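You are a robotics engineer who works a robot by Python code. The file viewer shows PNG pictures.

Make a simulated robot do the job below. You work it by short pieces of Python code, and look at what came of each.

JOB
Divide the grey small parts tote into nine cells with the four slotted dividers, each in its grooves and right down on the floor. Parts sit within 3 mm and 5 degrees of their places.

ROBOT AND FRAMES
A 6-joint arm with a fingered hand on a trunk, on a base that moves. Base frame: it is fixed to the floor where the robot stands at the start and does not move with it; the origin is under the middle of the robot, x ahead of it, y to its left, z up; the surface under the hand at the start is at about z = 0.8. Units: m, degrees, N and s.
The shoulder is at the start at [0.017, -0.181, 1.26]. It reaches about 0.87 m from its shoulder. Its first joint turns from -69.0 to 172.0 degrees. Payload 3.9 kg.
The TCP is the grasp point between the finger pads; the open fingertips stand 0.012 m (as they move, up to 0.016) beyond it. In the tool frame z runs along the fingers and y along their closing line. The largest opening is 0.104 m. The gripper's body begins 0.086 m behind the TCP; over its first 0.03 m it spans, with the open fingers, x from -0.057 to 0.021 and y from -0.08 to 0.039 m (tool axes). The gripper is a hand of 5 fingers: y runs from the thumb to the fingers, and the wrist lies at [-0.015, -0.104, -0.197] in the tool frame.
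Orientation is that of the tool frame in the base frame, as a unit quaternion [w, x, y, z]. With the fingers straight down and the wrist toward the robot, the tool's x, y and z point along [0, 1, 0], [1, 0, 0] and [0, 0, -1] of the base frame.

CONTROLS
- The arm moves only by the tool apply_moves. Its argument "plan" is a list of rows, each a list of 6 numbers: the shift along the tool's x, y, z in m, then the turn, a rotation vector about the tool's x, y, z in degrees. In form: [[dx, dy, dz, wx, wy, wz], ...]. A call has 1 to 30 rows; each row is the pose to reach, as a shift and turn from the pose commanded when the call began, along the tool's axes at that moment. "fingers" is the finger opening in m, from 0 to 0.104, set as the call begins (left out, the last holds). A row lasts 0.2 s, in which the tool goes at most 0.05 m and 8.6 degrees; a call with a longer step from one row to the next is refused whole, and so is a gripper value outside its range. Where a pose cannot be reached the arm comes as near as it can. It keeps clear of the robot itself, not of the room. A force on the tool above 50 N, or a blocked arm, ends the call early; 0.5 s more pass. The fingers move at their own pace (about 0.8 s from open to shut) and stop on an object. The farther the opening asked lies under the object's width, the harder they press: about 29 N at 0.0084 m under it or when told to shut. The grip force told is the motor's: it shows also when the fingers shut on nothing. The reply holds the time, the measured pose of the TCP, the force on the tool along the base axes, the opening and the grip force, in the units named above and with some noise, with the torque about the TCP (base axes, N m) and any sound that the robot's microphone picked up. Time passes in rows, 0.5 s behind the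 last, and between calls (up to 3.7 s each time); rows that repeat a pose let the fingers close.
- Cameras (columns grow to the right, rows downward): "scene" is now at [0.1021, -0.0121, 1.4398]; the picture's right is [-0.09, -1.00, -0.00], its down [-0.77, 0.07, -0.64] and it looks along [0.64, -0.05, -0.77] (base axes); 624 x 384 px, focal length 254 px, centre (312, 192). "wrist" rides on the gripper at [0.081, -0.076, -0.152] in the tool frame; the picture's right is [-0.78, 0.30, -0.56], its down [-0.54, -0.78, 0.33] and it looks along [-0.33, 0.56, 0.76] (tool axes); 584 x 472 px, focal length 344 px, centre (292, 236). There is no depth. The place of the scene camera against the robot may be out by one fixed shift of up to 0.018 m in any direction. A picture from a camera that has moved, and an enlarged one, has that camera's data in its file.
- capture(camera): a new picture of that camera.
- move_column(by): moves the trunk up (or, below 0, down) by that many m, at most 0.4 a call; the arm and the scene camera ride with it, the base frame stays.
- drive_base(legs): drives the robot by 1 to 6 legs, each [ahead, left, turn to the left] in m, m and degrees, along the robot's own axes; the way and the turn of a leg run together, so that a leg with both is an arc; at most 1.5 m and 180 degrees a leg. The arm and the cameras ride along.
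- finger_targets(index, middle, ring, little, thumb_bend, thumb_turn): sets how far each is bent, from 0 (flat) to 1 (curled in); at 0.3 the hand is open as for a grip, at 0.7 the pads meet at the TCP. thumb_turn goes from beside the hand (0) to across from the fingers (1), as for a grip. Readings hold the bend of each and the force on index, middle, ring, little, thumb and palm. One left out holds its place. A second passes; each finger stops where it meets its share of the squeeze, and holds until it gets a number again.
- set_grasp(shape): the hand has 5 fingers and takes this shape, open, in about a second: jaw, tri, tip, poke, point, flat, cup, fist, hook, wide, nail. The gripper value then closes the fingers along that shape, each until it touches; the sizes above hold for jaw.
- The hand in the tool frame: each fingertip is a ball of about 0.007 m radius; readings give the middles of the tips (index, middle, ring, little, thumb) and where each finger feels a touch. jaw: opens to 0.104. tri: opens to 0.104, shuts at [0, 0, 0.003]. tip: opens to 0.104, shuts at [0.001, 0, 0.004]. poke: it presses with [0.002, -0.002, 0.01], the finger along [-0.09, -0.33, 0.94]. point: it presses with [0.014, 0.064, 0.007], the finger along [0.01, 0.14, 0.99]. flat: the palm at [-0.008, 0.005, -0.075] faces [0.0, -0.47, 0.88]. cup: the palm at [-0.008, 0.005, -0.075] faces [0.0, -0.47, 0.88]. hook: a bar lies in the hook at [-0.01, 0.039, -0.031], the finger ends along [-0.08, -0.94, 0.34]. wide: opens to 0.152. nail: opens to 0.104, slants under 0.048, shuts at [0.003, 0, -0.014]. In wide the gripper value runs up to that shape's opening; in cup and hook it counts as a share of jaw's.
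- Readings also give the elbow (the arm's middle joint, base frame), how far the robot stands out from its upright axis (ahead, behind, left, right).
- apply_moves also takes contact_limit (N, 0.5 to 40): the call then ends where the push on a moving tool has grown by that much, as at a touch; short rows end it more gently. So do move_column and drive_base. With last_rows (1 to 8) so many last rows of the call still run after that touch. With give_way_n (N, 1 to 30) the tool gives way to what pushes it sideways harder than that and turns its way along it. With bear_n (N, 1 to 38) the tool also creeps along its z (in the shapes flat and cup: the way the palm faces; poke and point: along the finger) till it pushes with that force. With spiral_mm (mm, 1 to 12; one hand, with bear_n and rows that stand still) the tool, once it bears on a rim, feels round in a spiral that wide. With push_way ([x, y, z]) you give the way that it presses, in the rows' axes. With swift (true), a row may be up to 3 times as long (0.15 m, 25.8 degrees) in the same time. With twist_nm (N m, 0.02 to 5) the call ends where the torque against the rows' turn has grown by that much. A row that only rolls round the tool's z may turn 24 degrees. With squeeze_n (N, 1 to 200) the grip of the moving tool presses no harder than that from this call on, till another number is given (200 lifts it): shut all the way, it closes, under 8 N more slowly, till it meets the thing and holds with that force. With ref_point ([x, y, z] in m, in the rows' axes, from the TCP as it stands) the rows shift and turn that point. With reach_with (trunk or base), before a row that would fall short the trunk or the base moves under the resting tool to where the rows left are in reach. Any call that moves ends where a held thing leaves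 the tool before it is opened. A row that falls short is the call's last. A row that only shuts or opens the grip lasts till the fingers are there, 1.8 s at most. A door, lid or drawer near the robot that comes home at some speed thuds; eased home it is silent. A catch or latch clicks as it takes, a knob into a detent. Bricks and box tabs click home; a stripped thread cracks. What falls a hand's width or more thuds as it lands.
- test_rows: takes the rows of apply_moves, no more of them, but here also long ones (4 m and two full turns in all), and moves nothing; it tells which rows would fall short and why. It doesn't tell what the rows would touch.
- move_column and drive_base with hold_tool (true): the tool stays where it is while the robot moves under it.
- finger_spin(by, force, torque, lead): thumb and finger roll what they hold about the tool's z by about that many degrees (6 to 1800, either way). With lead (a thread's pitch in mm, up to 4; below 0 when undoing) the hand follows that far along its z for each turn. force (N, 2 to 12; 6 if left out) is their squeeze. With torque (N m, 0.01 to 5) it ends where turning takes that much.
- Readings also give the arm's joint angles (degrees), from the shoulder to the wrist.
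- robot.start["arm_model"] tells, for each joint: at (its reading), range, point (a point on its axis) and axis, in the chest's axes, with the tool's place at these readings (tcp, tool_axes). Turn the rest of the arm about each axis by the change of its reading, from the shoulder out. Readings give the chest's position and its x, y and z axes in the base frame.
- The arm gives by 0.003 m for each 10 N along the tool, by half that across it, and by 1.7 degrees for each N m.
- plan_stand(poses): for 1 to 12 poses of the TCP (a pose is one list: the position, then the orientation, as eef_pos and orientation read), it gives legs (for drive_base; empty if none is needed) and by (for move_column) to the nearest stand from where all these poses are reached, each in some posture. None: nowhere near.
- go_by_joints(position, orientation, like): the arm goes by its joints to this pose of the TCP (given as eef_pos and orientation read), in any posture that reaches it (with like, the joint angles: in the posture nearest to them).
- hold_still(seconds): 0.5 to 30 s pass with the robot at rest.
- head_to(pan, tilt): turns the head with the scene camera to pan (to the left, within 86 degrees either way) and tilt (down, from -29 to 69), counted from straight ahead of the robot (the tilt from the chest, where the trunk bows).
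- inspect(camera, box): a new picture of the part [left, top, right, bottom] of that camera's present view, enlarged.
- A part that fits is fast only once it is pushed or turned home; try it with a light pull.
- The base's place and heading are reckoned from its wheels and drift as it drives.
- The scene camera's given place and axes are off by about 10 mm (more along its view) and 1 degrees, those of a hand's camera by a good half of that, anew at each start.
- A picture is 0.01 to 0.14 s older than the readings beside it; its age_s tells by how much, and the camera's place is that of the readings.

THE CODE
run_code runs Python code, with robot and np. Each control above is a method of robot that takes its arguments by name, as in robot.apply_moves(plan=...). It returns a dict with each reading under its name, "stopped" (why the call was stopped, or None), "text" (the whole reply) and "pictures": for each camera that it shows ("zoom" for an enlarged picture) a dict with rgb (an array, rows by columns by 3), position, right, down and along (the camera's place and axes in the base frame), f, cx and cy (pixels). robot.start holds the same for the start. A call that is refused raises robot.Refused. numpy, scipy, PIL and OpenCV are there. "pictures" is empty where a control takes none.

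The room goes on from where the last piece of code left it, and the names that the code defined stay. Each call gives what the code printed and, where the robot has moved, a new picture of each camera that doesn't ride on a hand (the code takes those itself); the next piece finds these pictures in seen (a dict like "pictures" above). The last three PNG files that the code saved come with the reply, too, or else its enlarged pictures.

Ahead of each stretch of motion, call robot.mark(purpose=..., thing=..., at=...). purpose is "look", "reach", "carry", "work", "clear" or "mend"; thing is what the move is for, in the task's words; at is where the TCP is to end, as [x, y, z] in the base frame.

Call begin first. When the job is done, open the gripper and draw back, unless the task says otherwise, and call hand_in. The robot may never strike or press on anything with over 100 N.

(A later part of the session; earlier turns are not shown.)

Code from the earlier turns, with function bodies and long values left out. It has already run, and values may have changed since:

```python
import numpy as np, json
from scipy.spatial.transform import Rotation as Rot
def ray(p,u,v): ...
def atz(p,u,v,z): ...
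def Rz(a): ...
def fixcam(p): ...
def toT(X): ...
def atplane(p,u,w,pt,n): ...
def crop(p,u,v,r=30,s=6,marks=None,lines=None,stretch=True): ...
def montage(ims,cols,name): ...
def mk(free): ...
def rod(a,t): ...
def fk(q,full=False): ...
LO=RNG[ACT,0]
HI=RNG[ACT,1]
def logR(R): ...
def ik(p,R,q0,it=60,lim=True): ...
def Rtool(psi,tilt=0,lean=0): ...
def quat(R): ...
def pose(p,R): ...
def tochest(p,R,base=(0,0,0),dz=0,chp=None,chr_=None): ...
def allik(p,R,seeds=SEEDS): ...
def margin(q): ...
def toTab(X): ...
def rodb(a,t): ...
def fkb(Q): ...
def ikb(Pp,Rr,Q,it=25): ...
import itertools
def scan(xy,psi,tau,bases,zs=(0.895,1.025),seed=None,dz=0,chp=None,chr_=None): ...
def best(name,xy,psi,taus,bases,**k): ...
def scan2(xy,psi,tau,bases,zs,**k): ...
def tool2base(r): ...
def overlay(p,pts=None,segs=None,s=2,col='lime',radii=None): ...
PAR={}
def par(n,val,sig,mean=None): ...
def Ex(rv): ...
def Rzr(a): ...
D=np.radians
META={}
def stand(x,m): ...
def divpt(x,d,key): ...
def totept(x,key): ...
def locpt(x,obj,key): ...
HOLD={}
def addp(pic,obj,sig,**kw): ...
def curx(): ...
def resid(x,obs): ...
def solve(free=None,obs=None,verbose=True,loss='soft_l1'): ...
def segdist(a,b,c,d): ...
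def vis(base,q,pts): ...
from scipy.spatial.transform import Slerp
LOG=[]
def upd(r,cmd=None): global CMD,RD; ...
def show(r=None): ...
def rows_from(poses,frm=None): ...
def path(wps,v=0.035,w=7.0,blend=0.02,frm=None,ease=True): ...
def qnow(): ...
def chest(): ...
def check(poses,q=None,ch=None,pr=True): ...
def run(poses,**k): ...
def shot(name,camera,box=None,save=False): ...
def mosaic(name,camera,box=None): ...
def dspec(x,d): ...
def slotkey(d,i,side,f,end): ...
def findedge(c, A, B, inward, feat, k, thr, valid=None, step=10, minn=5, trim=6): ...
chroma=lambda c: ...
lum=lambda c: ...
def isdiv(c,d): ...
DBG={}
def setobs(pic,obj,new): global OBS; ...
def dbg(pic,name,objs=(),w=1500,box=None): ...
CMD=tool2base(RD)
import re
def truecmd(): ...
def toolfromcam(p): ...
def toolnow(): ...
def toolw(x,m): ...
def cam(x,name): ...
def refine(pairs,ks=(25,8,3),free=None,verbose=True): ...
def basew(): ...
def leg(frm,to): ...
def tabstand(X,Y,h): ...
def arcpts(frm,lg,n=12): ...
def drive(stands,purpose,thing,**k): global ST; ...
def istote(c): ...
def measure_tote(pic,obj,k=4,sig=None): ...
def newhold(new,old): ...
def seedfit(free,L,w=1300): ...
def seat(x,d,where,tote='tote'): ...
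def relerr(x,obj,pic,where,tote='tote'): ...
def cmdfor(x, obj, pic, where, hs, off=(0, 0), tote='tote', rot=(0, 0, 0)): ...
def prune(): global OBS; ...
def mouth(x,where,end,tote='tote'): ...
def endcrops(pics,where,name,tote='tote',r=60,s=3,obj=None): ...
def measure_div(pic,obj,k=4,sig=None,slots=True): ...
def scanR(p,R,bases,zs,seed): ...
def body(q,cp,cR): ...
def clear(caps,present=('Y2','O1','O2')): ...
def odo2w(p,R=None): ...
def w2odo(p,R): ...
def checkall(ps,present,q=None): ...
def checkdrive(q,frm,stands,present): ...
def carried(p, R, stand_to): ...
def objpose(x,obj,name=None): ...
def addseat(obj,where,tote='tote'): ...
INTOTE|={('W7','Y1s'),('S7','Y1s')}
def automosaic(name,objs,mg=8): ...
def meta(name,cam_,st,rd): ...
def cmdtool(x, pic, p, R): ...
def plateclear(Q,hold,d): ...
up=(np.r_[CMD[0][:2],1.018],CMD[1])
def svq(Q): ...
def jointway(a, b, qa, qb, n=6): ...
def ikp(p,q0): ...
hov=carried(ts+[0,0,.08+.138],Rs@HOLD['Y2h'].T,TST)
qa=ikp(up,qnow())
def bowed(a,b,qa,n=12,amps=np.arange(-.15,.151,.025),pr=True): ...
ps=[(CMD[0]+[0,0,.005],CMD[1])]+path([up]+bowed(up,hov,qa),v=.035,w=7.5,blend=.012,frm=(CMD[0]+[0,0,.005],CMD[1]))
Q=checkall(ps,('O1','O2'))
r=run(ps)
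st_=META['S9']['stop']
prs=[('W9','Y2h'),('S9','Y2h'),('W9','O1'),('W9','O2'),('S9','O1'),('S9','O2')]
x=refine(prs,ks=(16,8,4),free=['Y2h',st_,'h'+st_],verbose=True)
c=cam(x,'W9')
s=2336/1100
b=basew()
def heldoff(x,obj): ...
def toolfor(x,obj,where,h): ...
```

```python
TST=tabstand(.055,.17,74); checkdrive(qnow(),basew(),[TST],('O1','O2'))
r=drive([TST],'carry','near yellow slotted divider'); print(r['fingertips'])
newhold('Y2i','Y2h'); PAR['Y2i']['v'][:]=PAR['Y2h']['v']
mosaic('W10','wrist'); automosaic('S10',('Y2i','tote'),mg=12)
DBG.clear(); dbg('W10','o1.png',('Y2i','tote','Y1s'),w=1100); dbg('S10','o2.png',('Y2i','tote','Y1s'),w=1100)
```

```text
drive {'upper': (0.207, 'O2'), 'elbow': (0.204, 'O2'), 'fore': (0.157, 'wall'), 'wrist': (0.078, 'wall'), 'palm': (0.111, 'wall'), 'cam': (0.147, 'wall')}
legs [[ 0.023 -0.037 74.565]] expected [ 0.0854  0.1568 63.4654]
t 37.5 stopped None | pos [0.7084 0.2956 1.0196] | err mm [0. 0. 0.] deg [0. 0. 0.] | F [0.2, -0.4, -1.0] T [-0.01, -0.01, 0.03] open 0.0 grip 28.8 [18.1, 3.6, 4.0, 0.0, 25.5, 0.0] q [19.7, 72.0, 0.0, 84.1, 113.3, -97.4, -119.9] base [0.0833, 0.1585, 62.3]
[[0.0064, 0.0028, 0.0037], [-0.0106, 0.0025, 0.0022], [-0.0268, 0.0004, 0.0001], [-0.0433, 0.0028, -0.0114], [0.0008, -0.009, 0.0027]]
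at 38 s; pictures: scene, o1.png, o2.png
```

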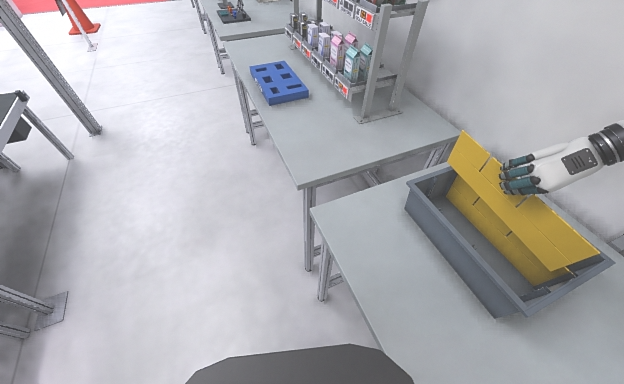

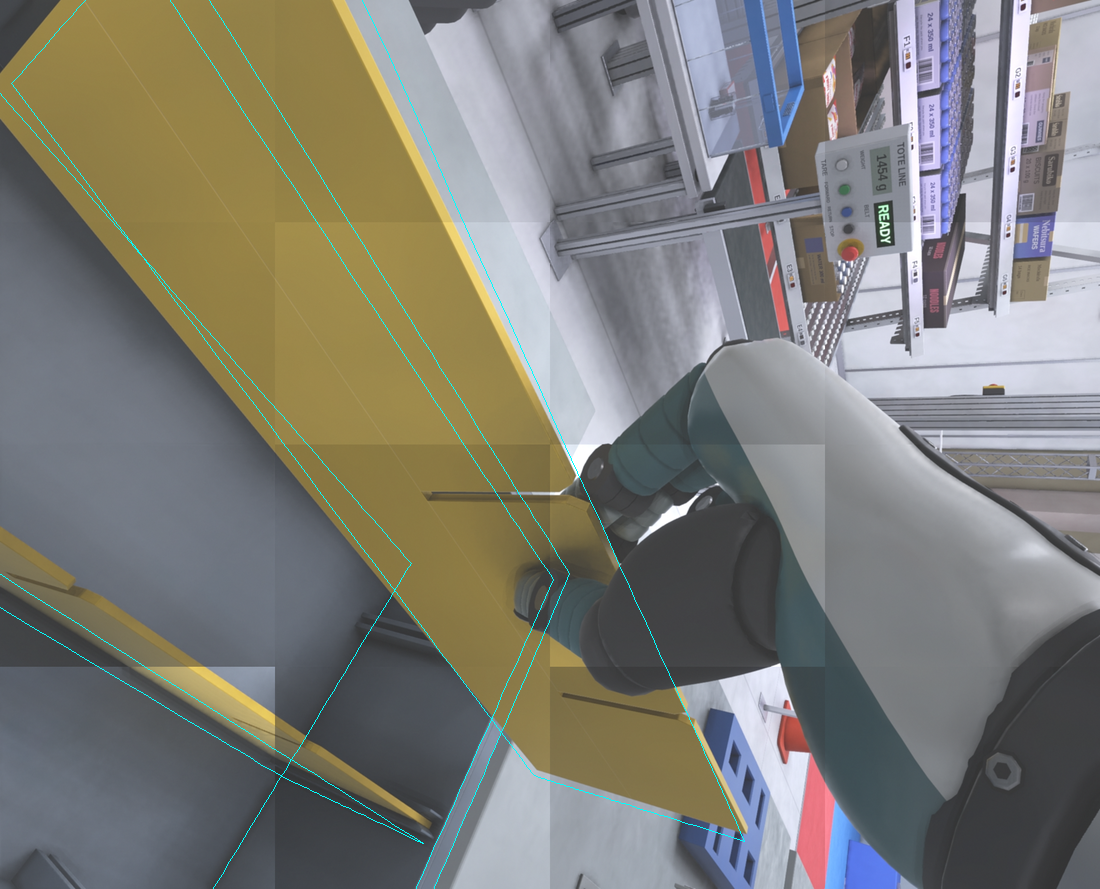

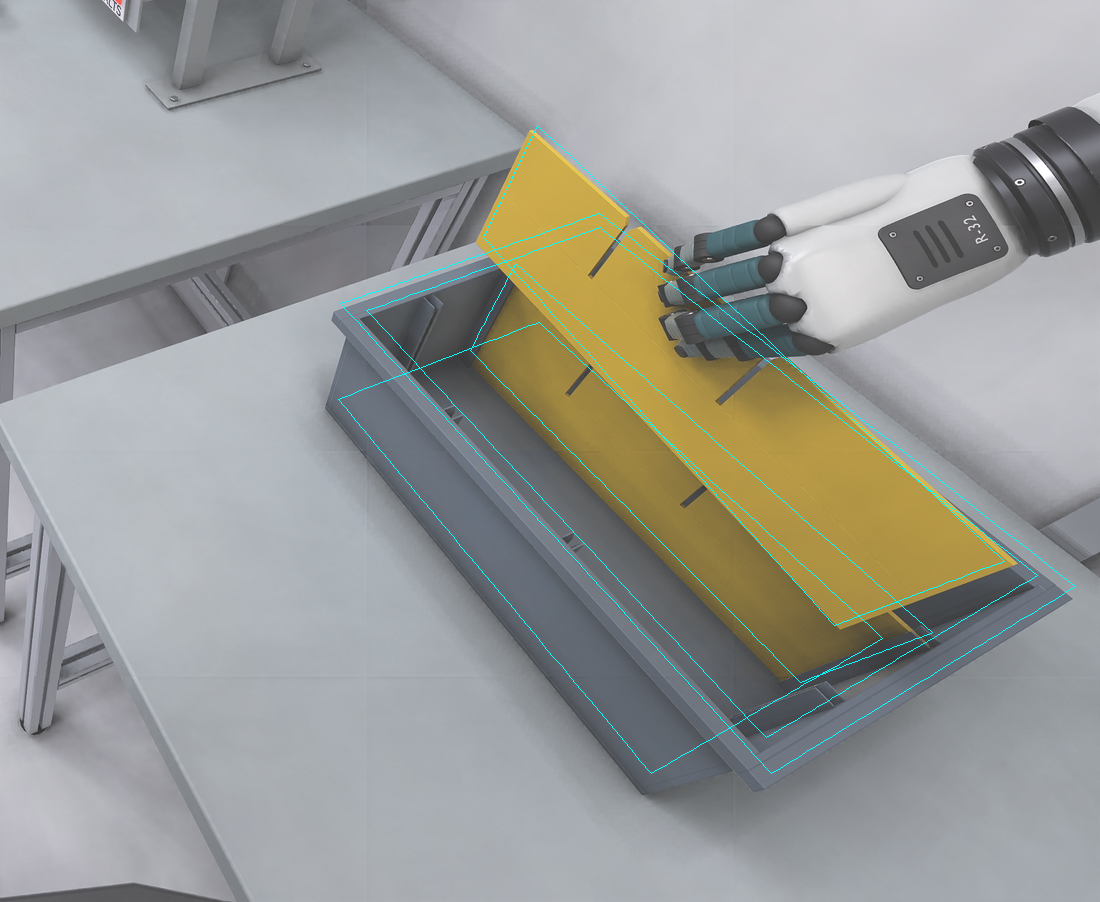

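```python
st_=META['S10']['stop']
seedfit(['st3','Y2i'],[('S10','tote',dict(o_NL=(333,313),b_NL=(326,408),b_NR=(645,795),o_NR=(764,789),o_FR=(1072,598),i_FR=(1033,587),i_NL=(357,321))),
 ('S10','Y2i',dict(TRf=(529,131),BRf=(477,243),BLf=(841,629),TLf=(1015,566))),('W10','Y2i',dict(BRn=(537,768),TRn=(747,836)))],w=1100)
prs=[('W10','Y2i'),('S10','Y2i'),('W10','tote'),('S10','tote'),('W10','Y1s')]; INTOTE|={('W10','Y1s'),('S10','Y1s')}
x=refine(prs,ks=(18,9,4),free=['st3','Y2i',st_,'h'+st_],verbose=True)
dbg('W10','o1.png',('Y2i','tote','Y1s'),w=1100); dbg('S10','o2.png',('Y2i','tote','Y1s'),w=1100)
x=solve(verbose=False); relerr(x,'Y2i','W10','near'); print(x['Y2i']*1000,x[st_]*1000,x['h'+st_]*1000)
```

```text
chi2 22.1 n 26 it 5
st3 [10.159   4.7123  0.7997] +- [0.6 1.5 2.4]
Y2i [  5.1897  -0.4411   2.34   -38.0004  28.1967 -61.2841] +- [ 1.1  1.6  1.2  8.   7.7 10. ]
  big S10 Y2i TRf [ 9.4 -4.1]
chi2 64.6 n 52 it 1
st3 [10.5434  2.9822  3.1424] +- [0.2 0.5 0.8]
Y2i [  2.6477  -1.2104   3.4705 -33.1705  41.429  -56.1136] +- [0.1 0.1 0.1 0.5 0.8 0.4]
n14 [-3.5331 -1.811  -0.8931  1.8358  1.003   1.5603] +- [0.2 0.4 0.1 0.7 0.7 0.9]
hn14 [ 0.5476 -0.035   0.7415] +- [0.5 0.2 0.7]
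  big W10 Y1s ['TLn', 'TRn'] [-0.1 -1.5]
  big W10 Y1s ['TLf', 'TRf'] [0.6 1.6]
offset from seat (across, along, up) mm {'BLc': array([-18.4, -20.8, 131.6]), 'BRc': array([-42.2, -19.8, 141.5]), 'TLc': array([-13.8, -18. , 131.3]), 'TRc': array([-38.7, -16.9, 141.7])} deg [-1.65  2.16 -4.18]
[  2.5108  -1.2672   3.413  -33.4433  41.4389 -54.2291] [-3.9345 -1.6085 -0.7843  1.6235  0.8404  1.1479] [ 0.3516 -0.0101  0.6353]
at 38 s; pictures: o1.png, o2.png
```

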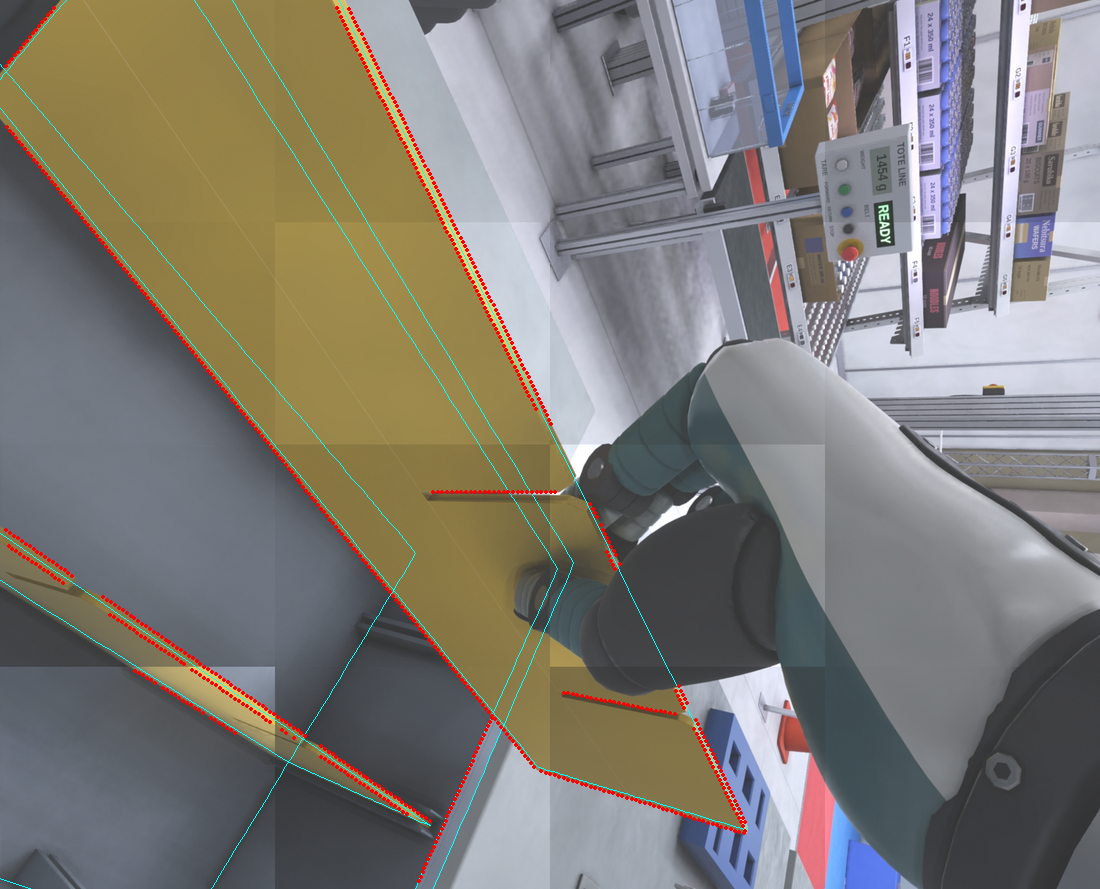

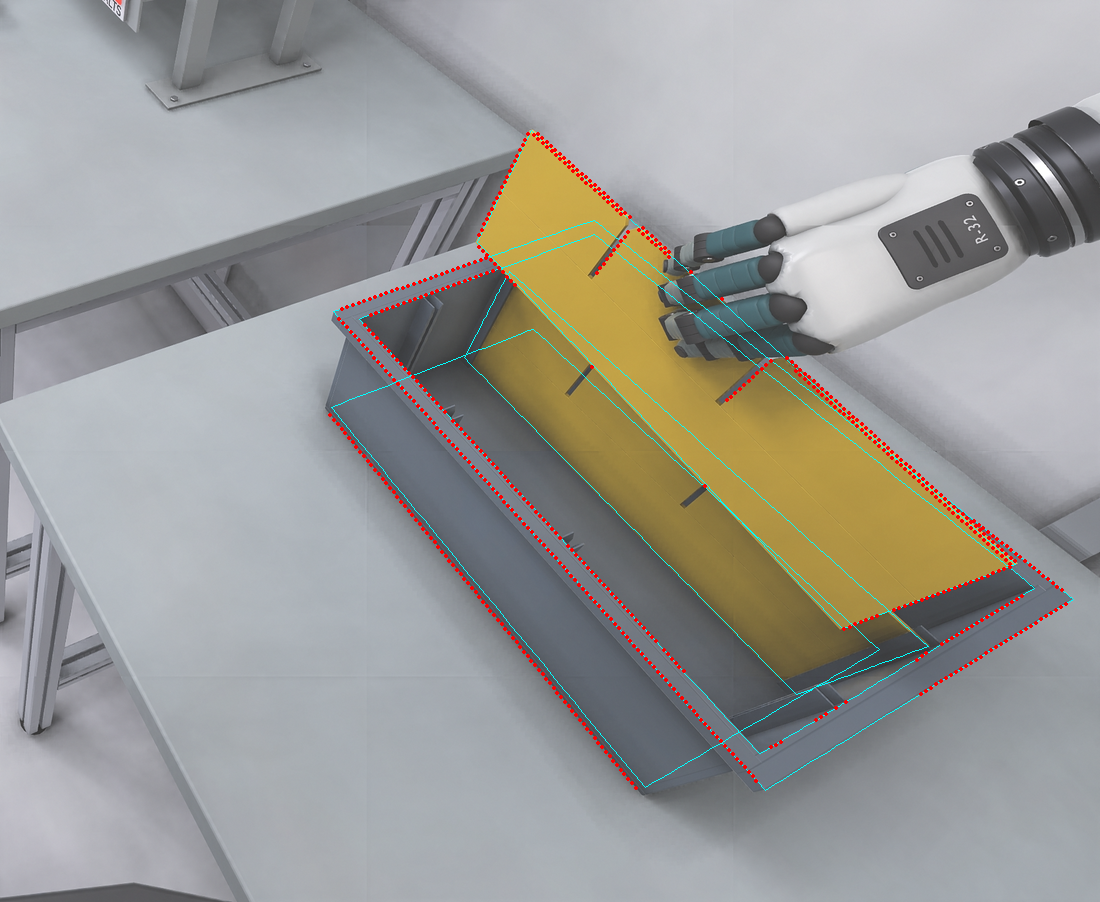

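```python
def meta(name,cam_,st,rd):
    META[name]=dict(cam=cam_,st=st,base=np.array(rd['robot x, y, heading']),tool=toolnow(),stop='n%d'%len(LOG))
    if META[name]['stop'] not in PAR: par(META[name]['stop'],np.zeros(6),[.0015]*3+[D(.13)]*3)
for n in list(PAR):
    if re.fullmatch(r'n\d+',n): PAR[n]['s'][:3]=.0015
x=solve(verbose=False); relerr(x,'Y2i','W10','near'); print(x['zt'],x['dv'],x['tt'],x['Y1s']*1000)
a,b,c=cmdfor(x,'Y2i','W10','near',[.130,.116,0])
ps=path([a,b],v=.02,w=3,blend=.006); Q=checkall(ps,('O1','O2')); print(svq(Q)); Q=checkall(path([c],frm=b),('O1','O2'),Q[-1]); print(svq(Q)); print(a[0],b[0],c[0])
print(robot.test_rows(plan=rows_from(ps+path([c],frm=b)))['text'])
```

```text
offset from seat (across, along, up) mm {'BLc': array([-18.4, -20.8, 131.8]), 'BRc': array([-42.3, -19.8, 141.6]), 'TLc': array([-13.8, -18.1, 131.5]), 'TRc': array([-38.8, -17. , 141.7])} deg [-1.63  2.18 -4.21]
[0.7984] [0.3438 0.2436 0.0076 0.104  0.0031 0.0522 0.005 ] [0.2464 0.3471 0.1141 0.0141 0.0078 0.0035 0.004 ] [ 0.3443  0.1712  0.3077 -0.1548  0.1848  0.0747]
ik ok True min margin 17.6 max step 3.8 end [  12.   75.   87.  119.  -95. -124.]
{'upper': (0.231, 'tote'), 'elbow': (0.221, 'tote'), 'fore': (0.164, 'wall'), 'wrist': (0.082, 'wall'), 'palm': (0.116, 'wall'), 'cam': (0.142, 'wall')}
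[0.0458 0.0425 0.0418 0.0426]
ik ok True min margin 19.2 max step 4.4 end [  11.   60.   79.  104.  -96. -132.]
{'upper': (0.163, 'tote'), 'elbow': (0.126, 'tote'), 'fore': (0.141, 'tote'), 'wrist': (0.075, 'tote'), 'palm': (0.007, 'tote'), 'cam': (0.039, 'tote')}
[0.0452 0.0505 0.0557 0.06   0.0612]
[0.6781 0.2827 1.0129] [0.6781 0.2827 0.9989] [0.6781 0.2827 0.8829]
every row is in reach
fingertips at the last pose, as now bent (base frame): [[0.677, 0.279, 0.876], [0.678, 0.294, 0.886], [0.68, 0.307, 0.895], [0.678, 0.316, 0.913], [0.689, 0.283, 0.88]]
at 38 s; pictures: scene
```

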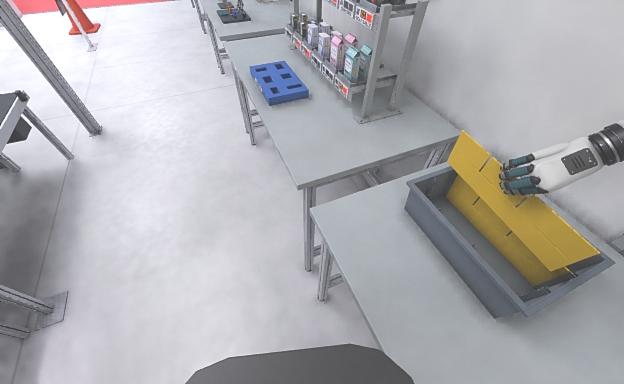

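```python
robot.mark(purpose='carry',thing='near yellow slotted divider',at=[float(v_) for v_ in b[0]])
r=run(ps); print(r['fingertips'])
newhold('Y2j','Y2i')
mosaic('W11','wrist'); automosaic('S11',('Y2j','tote'),mg=12); st_=META['S11']['stop']; PAR[st_]['v'][:]=x[META['S10']['stop']]
prs=[('W11','Y2j'),('S11','Y2j'),('W11','tote'),('S11','tote'),('W11','Y1s')]; INTOTE|={('W11','Y1s'),('S11','Y1s')}
x=refine(prs,ks=(30,18,9,4),free=['Y2j',st_,'h'+st_],verbose=True)
dbg('W11','o1.png',('Y2j','tote','Y1s'),w=1100); dbg('S11','o2.png',('Y2j','tote','Y1s'),w=1100)
relerr(x,'Y2j','W11','near'); endcrops(['W11','S11'],'near','m.png')
```

```text
t 39.4 stopped None | pos [0.6806 0.2843 0.999 ] | err mm [2.5 1.6 0.1] deg [ 0.    0.03 -0.01] | F [-0.5, -0.4, -0.7] T [-0.04, -0.02, -0.01] open 0.0 grip 28.6 [17.9, 2.9, 4.0, 0.0, 24.8, 0.0] q [12.1, 75.2, 0.0, 87.5, 119.2, -94.8, -123.1] base [0.0833, 0.1585, 62.2]
[[0.0056, 0.0044, 0.0041], [-0.0108, 0.0033, 0.0024], [-0.0268, 0.0004, 0.0001], [-0.0433, 0.0028, -0.0114], [0.0004, -0.0082, 0.0028]]
chi2 46.6 n 56 it 1
Y2j [  2.0998  -1.1706   3.6914 -40.0828  36.4321 -61.8891] +- [0.1 0.1 0.1 0.5 0.8 0.4]
n15 [-3.3891 -3.6113 -0.5721  0.5042  0.6631 -0.463 ] +- [0.1 0.1 0.1 0.7 1.2 0.6]
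hn15 [ 0.2238  0.3282 -0.3284] +- [0.2 0.1 0.2]
offset from seat (across, along, up) mm {'BLc': array([  2. ,  -1.1, 115.2]), 'BRc': array([ -0.4,  -1.1, 117.6]), 'TLc': array([  1.2,  -0.3, 115.1]), 'TRc': array([ -1.3,  -0.3, 117.6])} deg [-0.42 -0.5  -0.42]
at 39 s; pictures: scene, o1.png, o2.png, m.png
```

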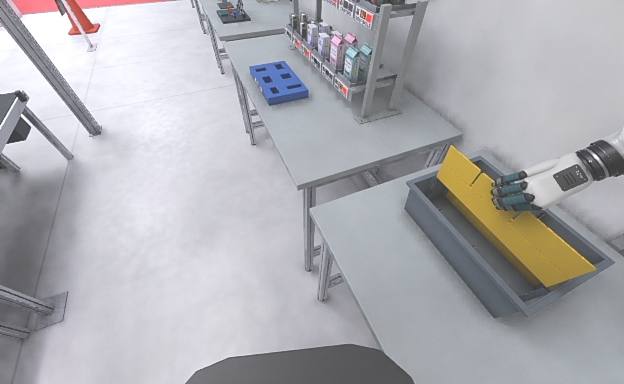

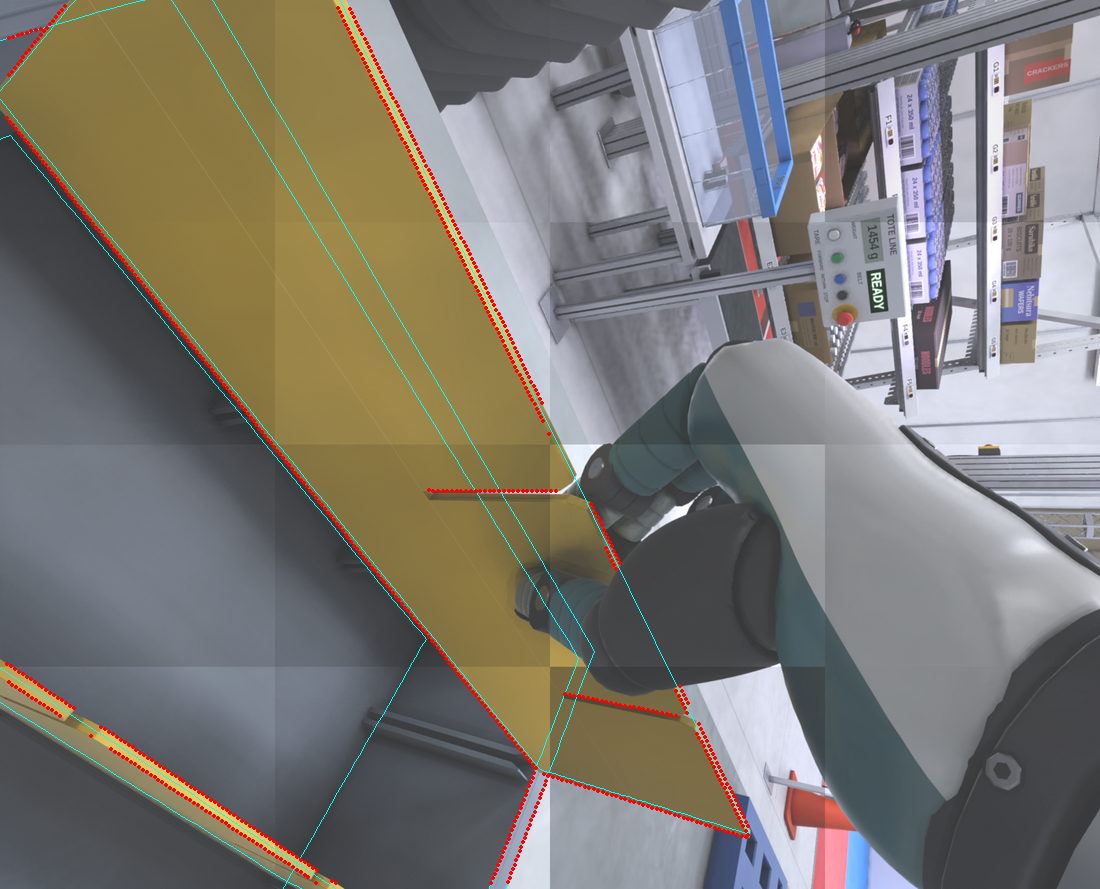

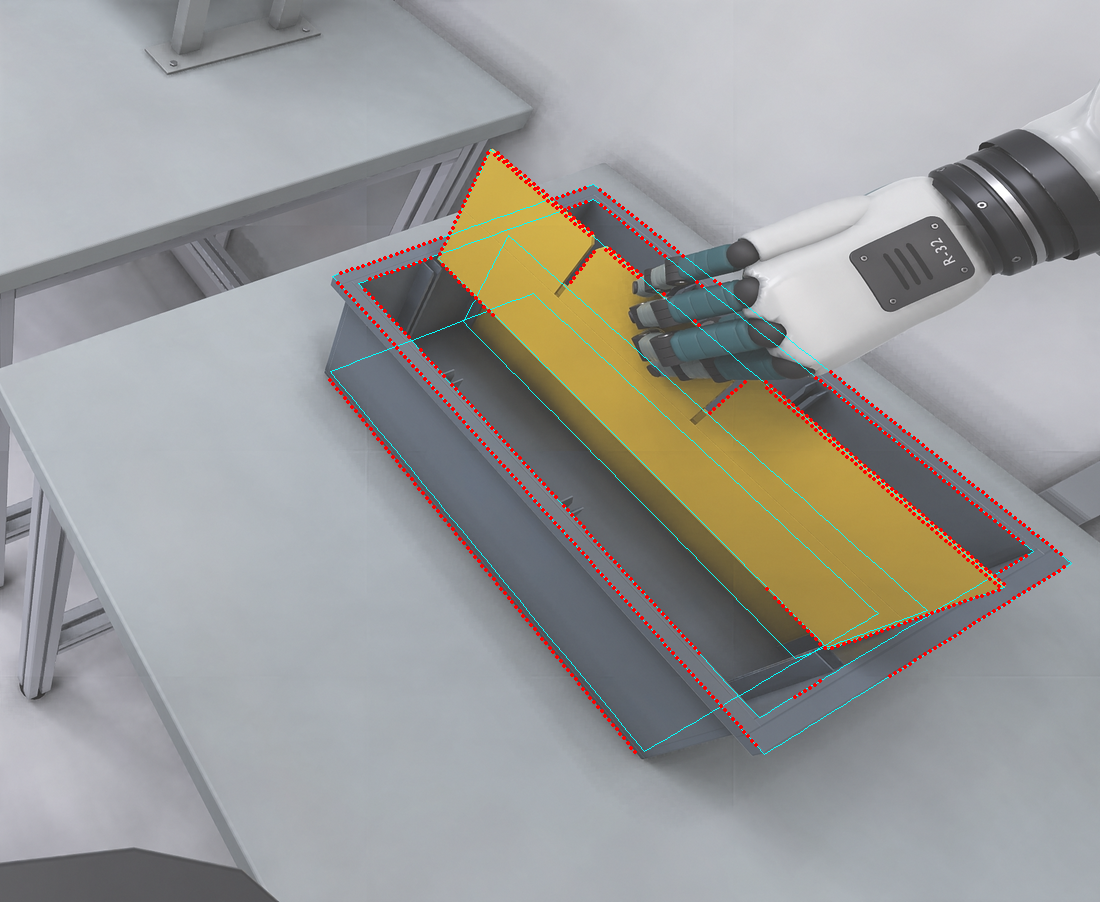

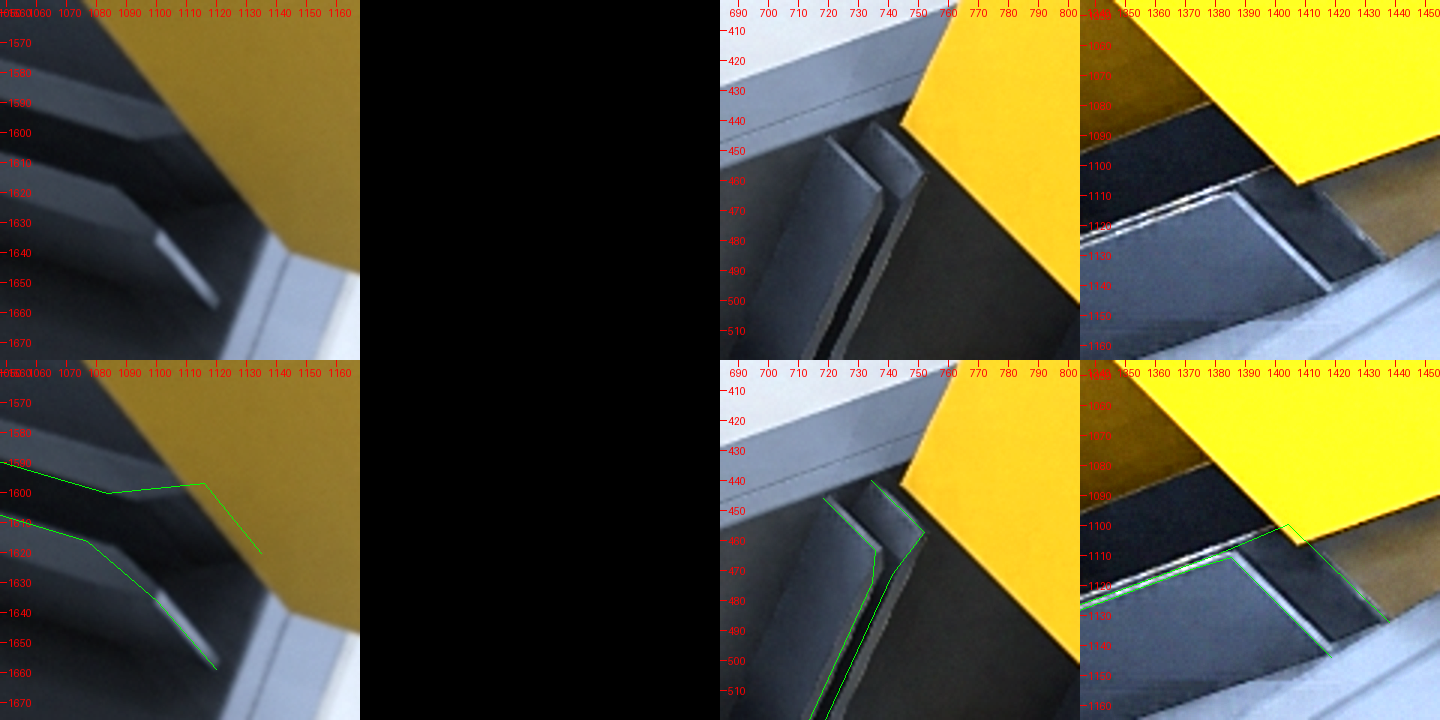

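```python
hs=[.112]+list(np.linspace(.104,-.003,12))
ps=cmdfor(x,'Y2j','W11','near',hs); check(ps)
robot.mark(purpose='work',thing='near yellow slotted divider',at=[float(v_) for v_ in ps[-1][0]])
z0=toolnow()[0]
r=run(ps,contact_limit=7); print('moved',toolnow()[0]-z0,r['fingertips'],r['touch'])
newhold('Y2k','Y2j')
mosaic('W12','wrist'); automosaic('S12',('Y2k','tote'),mg=12); so=st_; st_=META['S12']['stop']; PAR[st_]['v'][:]=x[so]
DBG.clear(); dbg('W12','o1.png',('Y2k','tote'),w=1100); dbg('S12','o2.png',(),w=1300)
```

```text
ik ok True min margin 18.7 max step 1.5 end [  12.   60.   79.  102.  -96. -133.]
t 45.1 stopped stopped in row 13: the force on the tool changed by as much as was asked; the commanded pose now lies on the row's line, as far along as the tool got | pos [0.6805 0.282  0.8825] | err mm [0. 0. 0.] deg [0. 0. 0.] | F [0.2, 0.3, 3.2] T [0.02, 0.08, -0.1] open 0.0 grip 29.1 [20.6, 2.8, 1.7, 0.0, 24.9, 0.0] q [11.1, 60.5, 0.0, 79.6, 103.3, -95.8, -132.0] base [0.0833, 0.1585, 62.2]
time_s: 45.1
eef_pos: [0.6805, 0.282, 0.8825]
orientation: [0.18, -0.683, 0.689, 0.161]
wrist_force: [0.2, 0.3, 3.2]
wrist_torque: [0.02, 0.08, -0.1]
opening: 0.0
finger_force: 29.1
shape: jaw
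bend: [0.69, 0.72, 0.72, 0.72, 0.69, 1.0]
finger forces: [20.6, 2.8, 1.7, 0.0, 24.9, 0.0]
fingertips: [[0.0068, 0.0036, 0.0046], [-0.0108, 0.0033, 0.0024], [-0.0278, 0.0, -0.0008], [-0.0433, 0.0028, -0.0114], [0.0004, -0.0082, 0.0028]]
touch: [[0.0077, -0.0003, 0.0045], [-0.0106, -0.0033, 0.0024], [-0.027, -0.0046, -0.0004], -, [0.0003, -0.004, 0.0029]]
joint angles: [11.1, 60.5, 0.0, 79.6, 103.3, -95.8, -132.0]
elbow: [0.5316, 0.0013, 1.1044]
joints allow a turn about the tool's z of: [60.0, -50.0]
trunk travel left (down, up): [-0.363, 0.094]
robot x, y, heading: [0.0833, 0.1585, 62.2]
stands out: [0.427, 0.284, 0.285, 0.642]
chest position: [0.078, 0.1353, 1.2595]
chest axes: [[0.4704, 0.8821, -0.025], [-0.8823, 0.4707, 0.0041], [0.0153, 0.0201, 0.9997]]
head pan, tilt: [-4.9, 48.9]
stopped in row 13: the force on the tool changed by as much as was asked; the commanded pose now lies on the row's line, as far along as the tool got
moved [ 0.0003 -0.001  -0.1174] [[0.0068, 0.0036, 0.0046], [-0.0108, 0.0033, 0.0024], [-0.0278, 0.0, -0.0008], [-0.0433, 0.0028, -0.0114], [0.0004, -0.0082, 0.0028]] [[0.0077, -0.0003, 0.0045], [-0.0106, -0.0033, 0.0024], [-0.027, -0.0046, -0.0004], None, [0.0003, -0.004, 0.0029]]
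at 45 s; pictures: scene, o1.png, o2.png
```

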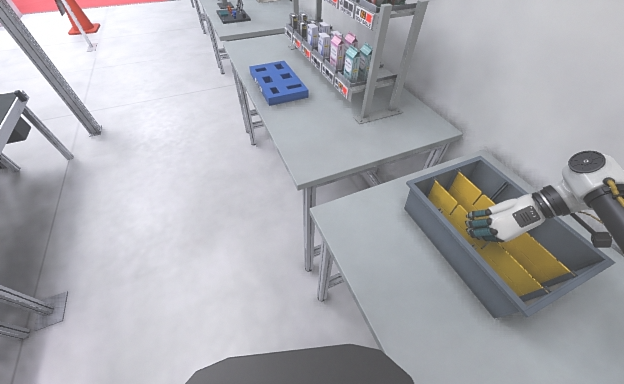

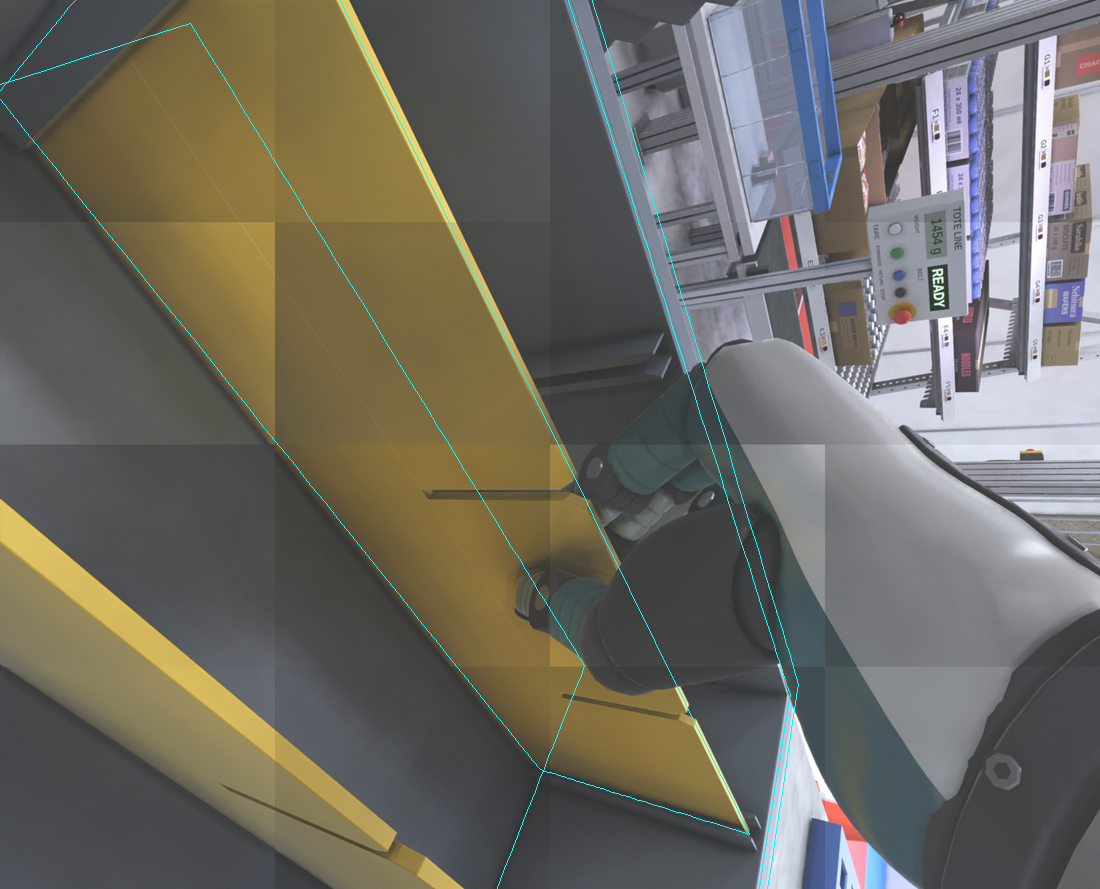

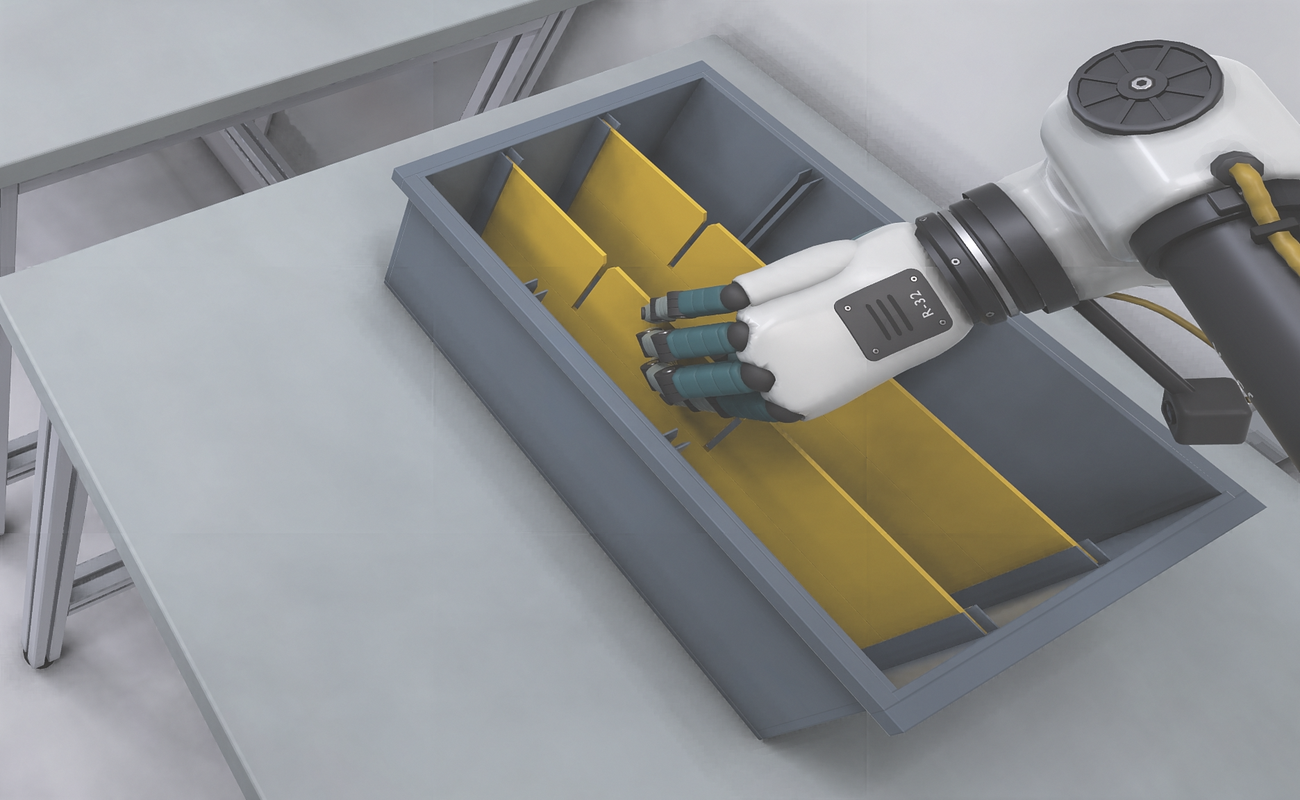

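```python
INTOTE|={('W12','Y2k'),('S12','Y2k'),('W12','Y1s'),('S12','Y1s')}
prs=[('W12','Y2k'),('S12','Y2k'),('W12','tote'),('S12','tote'),('W12','Y1s'),('S12','Y1s')]
x=refine(prs,ks=(14,8,4),free=['Y2k',st_,'h'+st_],verbose=True); relerr(x,'Y2k','W12','near')
tc=toTab(np.r_[x['tote'][:2],0]); RK={d:tuple(toTab(np.r_[x[d][:2],0])[:2]) for d in ('O1','O2')}; print(tc,RK)
b2=np.array(list(itertools.product((-0.08,-0.04,0.0,0.04),np.arange(-0.5,-0.05,0.04),np.arange(30,91,5))))
for tau in (-25,-30):
    sc,Qs=scanR(RK['O1'],Rtool(180,tau)@Ex([0,0,D(-7)]),b2,(.885,1.02),[20,55,70,98,-96,-130]); print('pick',tau)
    for Y in np.unique(b2[:,1]):
        m=np.where(b2[:,1]==Y)[0]; i=m[np.argmax(sc[m])]; print('  ',b2[i],round(sc[i]),np.round(Qs[0][i]),np.round(Qs[1][i]))
bb=np.array(list(itertools.product((0.03,0.055),np.arange(-0.2,0.3,0.04),np.arange(50,91,5))))
INH2=Ex([0,0,D(-10)])
for g,Y in (('right',-.035),('left',.075)):
    sc,Qs=scanR((tc[0]-.008,tc[1]+Y),Rtool(90,-30)@INH2,bb,(.885,1.02),[25,25,80,15,-60,-35]); print('place',g)
    e=[(tc[0]+.115,tc[1]+Y,.91),(tc[0]-.115,tc[1]+Y,.91)]
    for Y_ in np.unique(bb[:,1]):
        m=np.where(bb[:,1]==Y_)[0]; i=m[np.argmax(sc[m])]; print('  ',bb[i],round(sc[i]),np.round(Qs[0][i]),np.round(Qs[1][i]),np.array(vis(bb[i],Qs[1][i],e)))
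c=cam(x,'S12'); shot('s12','scene'); c=cam(x,'s12')
for u,w_ in [(60,310),(72,157),(100,132)]: print('floor thing',toTab(atz(c,u,w_,0)))
```

```text
chi2 88.5 n 56 it 2
Y2k [  2.4703  -1.2262   3.3039 -37.7183  44.1193 -62.411 ] +- [0.1 0.1 0.1 0.5 0.9 0.6]
n16 [-4.0795 -3.7564  0.4645  1.8781  2.0402  0.9371] +- [0.1 0.2 0.1 0.5 1.  0.7]
hn16 [0.3643 0.3739 0.0094] +- [0.2 0.1 0.2]
  big W12 tote ['i_NL', 'i_NR'] [1.2 1.9]
  big W12 Y1s ['TLn', 'TRn'] [-1.4 -3.3]
  big W12 Y1s ['TLf', 'TRf'] [2.4 2.9]
offset from seat (across, along, up) mm {'BLc': array([-0.6,  1.1,  0.2]), 'BRc': array([-0.5,  1.1,  0.3]), 'TLc': array([0.4, 1.1, 0.2]), 'TRc': array([0.5, 1.1, 0.3])} deg [-0.02  0.55  0.02]
[0.6799 0.4021 0.    ] {'O1': (np.float64(0.4583039808664223), np.float64(-0.22631164485951813)), 'O2': (np.float64(0.388103376457135), np.float64(-0.22624394048686236))}
pick -25
   [ 0.04 -0.5  70.  ] 22 [   7.   46.  109.   87.  -93. -104.] [ 17.  61. 117. 105. -92. -90.]
   [ 0.04 -0.46 65.  ] 19 [   7.   43.  111.   87.  -96. -105.] [ 18.  59. 119. 106. -96. -90.]
   [-0.04 -0.42 65.  ] 19 [   7.   55.   99.   97.  -94. -118.] [  14.   72.  107.  116.  -93. -107.]
   [-0.04 -0.38 60.  ] 17 [   9.   52.  100.   95.  -98. -119.] [  16.   68.  108.  114.  -98. -107.]
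   [ 0.   -0.34 55.  ] 18 [   4.   52.  110.   95.  -97. -116.] [  12.   71.  117.  117.  -94. -105.]
   [ 0.04 -0.3  50.  ] 16 [  -1.   51.  119.   95.  -97. -114.] [   9.   74.  126.  119.  -89. -105.]
   [-0.04 -0.26 50.  ] 15 [   4.   57.  103.  100. -100. -127.] [  10.   77.  110.  122.  -97. -119.]
   [-0.08 -0.22 50.  ] 13 [   5.   61.   93.  103. -102. -136.] [   7.   82.  100.  124.  -99. -129.]
   [ 0.   -0.18 40.  ] 10 [   2.   55.  109.   99. -105. -130.] [  10.   76.  116.  123. -100. -121.]
   [ 0.04 -0.14 35.  ] 11 [  -3.   58.  116.  101. -103. -130.] [   3.   85.  122.  128.  -92. -126.]
   [ 0.  -0.1 35. ] 9 [  -0.   61.  106.  102. -105. -139.] [   2.   88.  112.  129.  -97. -136.]
   [-0.08 -0.06 40.  ] 5 [   4.   65.   85.  102. -110. -153.] [  -1.   90.   92.  128. -104. -150.]
pick -30
   [-0.04 -0.5  70.  ] 22 [  12.   51.   94.   94.  -91. -119.] [  19.   65.  102.  109.  -93. -106.]
   [ 0.   -0.46 65.  ] 22 [   7.   49.  105.   92.  -91. -115.] [  16.   65.  113.  110.  -90. -102.]
   [ 0.04 -0.42 60.  ] 20 [   3.   46.  115.   90.  -92. -111.] [ 13.  64. 123. 110. -88. -98.]
   [ 0.04 -0.38 55.  ] 19 [   4.   44.  116.   90.  -96. -113.] [  14.   62.  124.  111.  -92. -100.]
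   [-0.04 -0.34 55.  ] 19 [   7.   54.  101.   98.  -96. -126.] [  14.   71.  109.  118.  -94. -115.]
   [ 0.  -0.3 50. ] 16 [   2.   54.  110.   99.  -95. -124.] [   9.   75.  118.  121.  -89. -115.]
   [ 0.   -0.26 45.  ] 14 [   4.   51.  109.   98. -101. -127.] [  12.   70.  117.  120.  -96. -116.]
   [ 0.04 -0.22 40.  ] 15 [  -1.   52.  117.   99.  -99. -126.] [   7.   76.  124.  123.  -90. -118.]
   [ 0.   -0.18 40.  ] 11 [  -1.   59.  108.  104.  -99. -135.] [   3.   85.  115.  129.  -89. -131.]
   [-0.04 -0.14 40.  ] 10 [   2.   62.   98.  105. -102. -144.] [   2.   86.  105.  130.  -96. -139.]
   [ 0.04 -0.1  30.  ] 10 [  -1.   58.  111.  102. -105. -140.] [   4.   83.  118.  128.  -96. -134.]
   [-0.04 -0.06 35.  ] 7 [   3.   63.   92.  105. -108. -153.] [   1.   88.   99.  130. -101. -149.]
place right
   [ 0.055 -0.2   90.   ] 27 [ 41.  34.  51.  20. -54. -39.] [ 47.  39.  65.  22. -73. -38.] [-0.03  0.08]
   [ 0.055 -0.16  85.   ] 34 [ 37.  31.  60.  20. -57. -39.] [ 44.  36.  72.  22. -76. -38.] [-0.03  0.08]
   [ 0.055 -0.12  75.   ] 36 [ 40.  21.  61.  15. -60. -45.] [ 48.  24.  72.  16. -79. -44.] [-0.03  0.06]
   [ 0.03 -0.08 80.  ] 36 [ 27.  35.  73.  26. -60. -39.] [ 36.  41.  84.  30. -78. -36.] [-0.01  0.1 ]
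   [ 0.03 -0.04 75.  ] 34 [ 26.  32.  78.  26. -63. -41.] [ 35.  38.  88.  30. -81. -38.] [-0.   0.1]
   [ 0.03  0.   70.  ] 32 [ 25.  30.  82.  26. -65. -44.] [ 34.  35.  92.  30. -83. -40.] [-0.   0.1]
   [ 0.03  0.04 70.  ] 32 [ 17.  36.  90.  31. -64. -40.] [ 26.  45. 100.  38. -81. -34.] [0.02 0.12]
   [ 0.03  0.08 65.  ] 32 [ 17.  34.  93.  32. -66. -43.] [ 26.  42. 103.  38. -83. -37.] [0.02 0.11]
   [ 0.03  0.12 60.  ] 30 [ 17.  32.  95.  32. -67. -47.] [ 27.  39. 105.  39. -85. -40.] [0.02 0.11]
   [ 0.03  0.16 55.  ] 28 [ 17.  30.  97.  34. -69. -52.] [ 27.  37. 107.  40. -87. -44.] [0.02 0.11]
   [ 0.03  0.2  50.  ] 26 [ 17.  28.  98.  35. -71. -56.] [ 28.  34. 108.  41. -89. -47.] [0.02 0.11]
   [ 0.03  0.24 50.  ] 27 [ 10.  36. 102.  42. -67. -53.] [ 20.  47. 112.  51. -81. -42.] [0.01 0.13]
   [ 0.03  0.28 50.  ] 14 [  2.  47. 106.  49. -60. -49.] [  6.  67. 116.  62. -63. -34.] [0.01 0.12]
place left
   [ 0.03 -0.2  50.  ] -99 [ 83. -11. -12.  -4. -24. -44.] [ 92. -11. -12.  -3. -33. -43.] [-0.02  0.05]
   [ 0.03 -0.16 50.  ] -99 [ 82. -10. -11.  -3. -25. -46.] [ 92. -10. -11.  -1. -34. -45.] [-0.02  0.05]
   [ 0.055 -0.12  90.   ] 14 [ 53.  31.  33.  17. -47. -45.] [ 56.  34.  52.  16. -68. -42.] [-0.03  0.06]
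   [ 0.055 -0.08  90.   ] 30 [ 37.  35.  55.  21. -55. -38.] [ 44.  40.  68.  23. -74. -36.] [-0.02  0.08]
   [ 0.055 -0.04  85.   ] 36 [ 34.  33.  64.  21. -58. -38.] [ 42.  37.  75.  23. -77. -36.] [-0.02  0.09]
   [ 0.03  0.   80.  ] 36 [ 35.  31.  64.  23. -59. -43.] [ 43.  36.  76.  25. -78. -40.] [-0.02  0.09]
   [ 0.03  0.04 65.  ] 35 [ 45.  14.  57.  15. -59. -54.] [ 52.  16.  69.  15. -79. -51.] [-0.02  0.05]
   [ 0.03  0.08 75.  ] 34 [ 24.  34.  80.  27. -63. -40.] [ 33.  40.  91.  32. -81. -36.] [0.  0.1]
   [ 0.03  0.12 70.  ] 32 [ 23.  31.  84.  27. -65. -43.] [ 32.  37.  94.  32. -83. -39.] [0.  0.1]
   [ 0.03  0.16 65.  ] 30 [ 22.  29.  87.  28. -67. -46.] [ 32.  34.  97.  32. -85. -41.] [0.  0.1]
   [ 0.03  0.2  65.  ] 31 [ 14.  36.  94.  33. -65. -42.] [ 24.  45. 105.  41. -81. -35.] [0.02 0.12]
   [ 0.03  0.24 60.  ] 32 [ 15.  34.  96.  34. -67. -46.] [ 24.  42. 107.  41. -83. -38.] [0.03 0.12]
   [ 0.03  0.28 55.  ] 30 [ 15.  32.  98.  35. -69. -51.] [ 25.  39. 108.  42. -85. -42.] [0.02 0.12]
floor thing [-0.9285  1.126   0.    ]
floor thing [-1.0505  2.4509  0.    ]
floor thing [-0.8727  2.7349  0.    ]
at 45 s; pictures: none, as the robot has not moved
```

```python
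ztop=x['zt'][0]+x['rack'][0]+x['dv'][3]; yawR=np.degrees(x['rack'][1])
RSTAND=tabstand(.03,-.27,46); RO1=Rtool(yawR+180,-30)@Ex([0,0,D(-5)])
gO1=np.r_[x['O1'][:2],ztop-.024]+Rz(yawR)@[0,-.010,0]
pre=carried(gO1+[0,0,.075],RO1,RSTAND); print(pre[0])
up=(np.r_[CMD[0][:2],.952],CMD[1]); qa=ikp(up,qnow())
ps=[CMD,CMD]+path([up]+bowed(up,pre,qa,amps=np.arange(-.04,.041,.01)),v=.035,w=7,blend=.012); Q=checkall(ps,('O1','O2')); print(np.c_[np.round(Q),svq(Q),[p_[0] for p_ in ps]])
checkdrive(Q[-1],basew(),[RSTAND],('O1','O2')); print(np.array([toTab(np.r_[a[:2],0])[:2] for a in arcpts(basew(),leg(basew(),RSTAND),6)]))
for h in (0,.135): q=ikp(carried(gO1+[0,0,h],RO1,RSTAND),Q[-1]); print(np.round(q),svq(q))
print(robot.test_rows(plan=rows_from(ps))['text'])
```

```text
[0.4852 0.3103 0.9596]
bow [0.01 0.01 0.  ] score 15.1 travel 45 [  -3.   75.  122.  117.  -81. -120.]
ik ok True min margin 18.2 max step 6.7 end [  -3.   75.  122.  117.  -81. -120.]
{'upper': (0.16, 'tote'), 'elbow': (0.124, 'tote'), 'fore': (0.139, 'tote'), 'wrist': (0.076, 'tote'), 'palm': (0.006, 'tote'), 'cam': (0.04, 'tote')}
[[  12.       60.       78.      102.      -97.     -133.        0.0613    0.6805    0.282     0.8825]
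 [  12.       60.       78.      102.      -97.     -133.        0.0613    0.6805    0.282     0.8825]
 [  12.       62.       80.      105.      -97.     -131.        0.0595    0.6805    0.282     0.8996]
 [  11.       67.       83.      110.      -96.     -128.        0.0547    0.6802    0.2821    0.9335]
 [  10.       69.       88.      113.      -95.     -126.        0.0517    0.6649    0.2875    0.9522]
 [   7.       71.       94.      115.      -92.     -125.        0.0507    0.6328    0.2976    0.9542]
 [   4.       72.      101.      116.      -90.     -124.        0.0487    0.5994    0.3049    0.9555]
 [   2.       73.      107.      117.      -87.     -124.        0.0452    0.5655    0.3089    0.9568]
 [  -1.       75.      114.      118.      -84.     -123.        0.0413    0.5314    0.3104    0.958 ]
 [  -3.       75.      120.      118.      -81.     -121.        0.0382    0.4972    0.3105    0.9592]
 [  -3.       75.      122.      117.      -81.     -120.        0.0377    0.4852    0.3103    0.9596]]
drive {'upper': (0.212, 'O1'), 'elbow': (0.204, 'tote'), 'fore': (0.218, 'tote'), 'wrist': (0.154, 'tote'), 'palm': (0.087, 'O1'), 'cam': (0.113, 'tote')}
[[ 0.0624  0.1748]
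 [ 0.0726  0.0854]
 [ 0.0745 -0.0045]
 [ 0.0679 -0.0943]
 [ 0.0531 -0.183 ]
 [ 0.03   -0.27  ]]
[  -4.   58.  117.  102.  -90. -123.] [0.0625]
[  -1.   88.  124.  130.  -76. -122.] [0.0218]
every row is in reach
fingertips at the last pose, as now bent (base frame): [[0.482, 0.307, 0.95], [0.478, 0.321, 0.962], [0.475, 0.334, 0.973], [0.47, 0.34, 0.99], [0.491, 0.316, 0.957]]
at 45 s; pictures: scene
```

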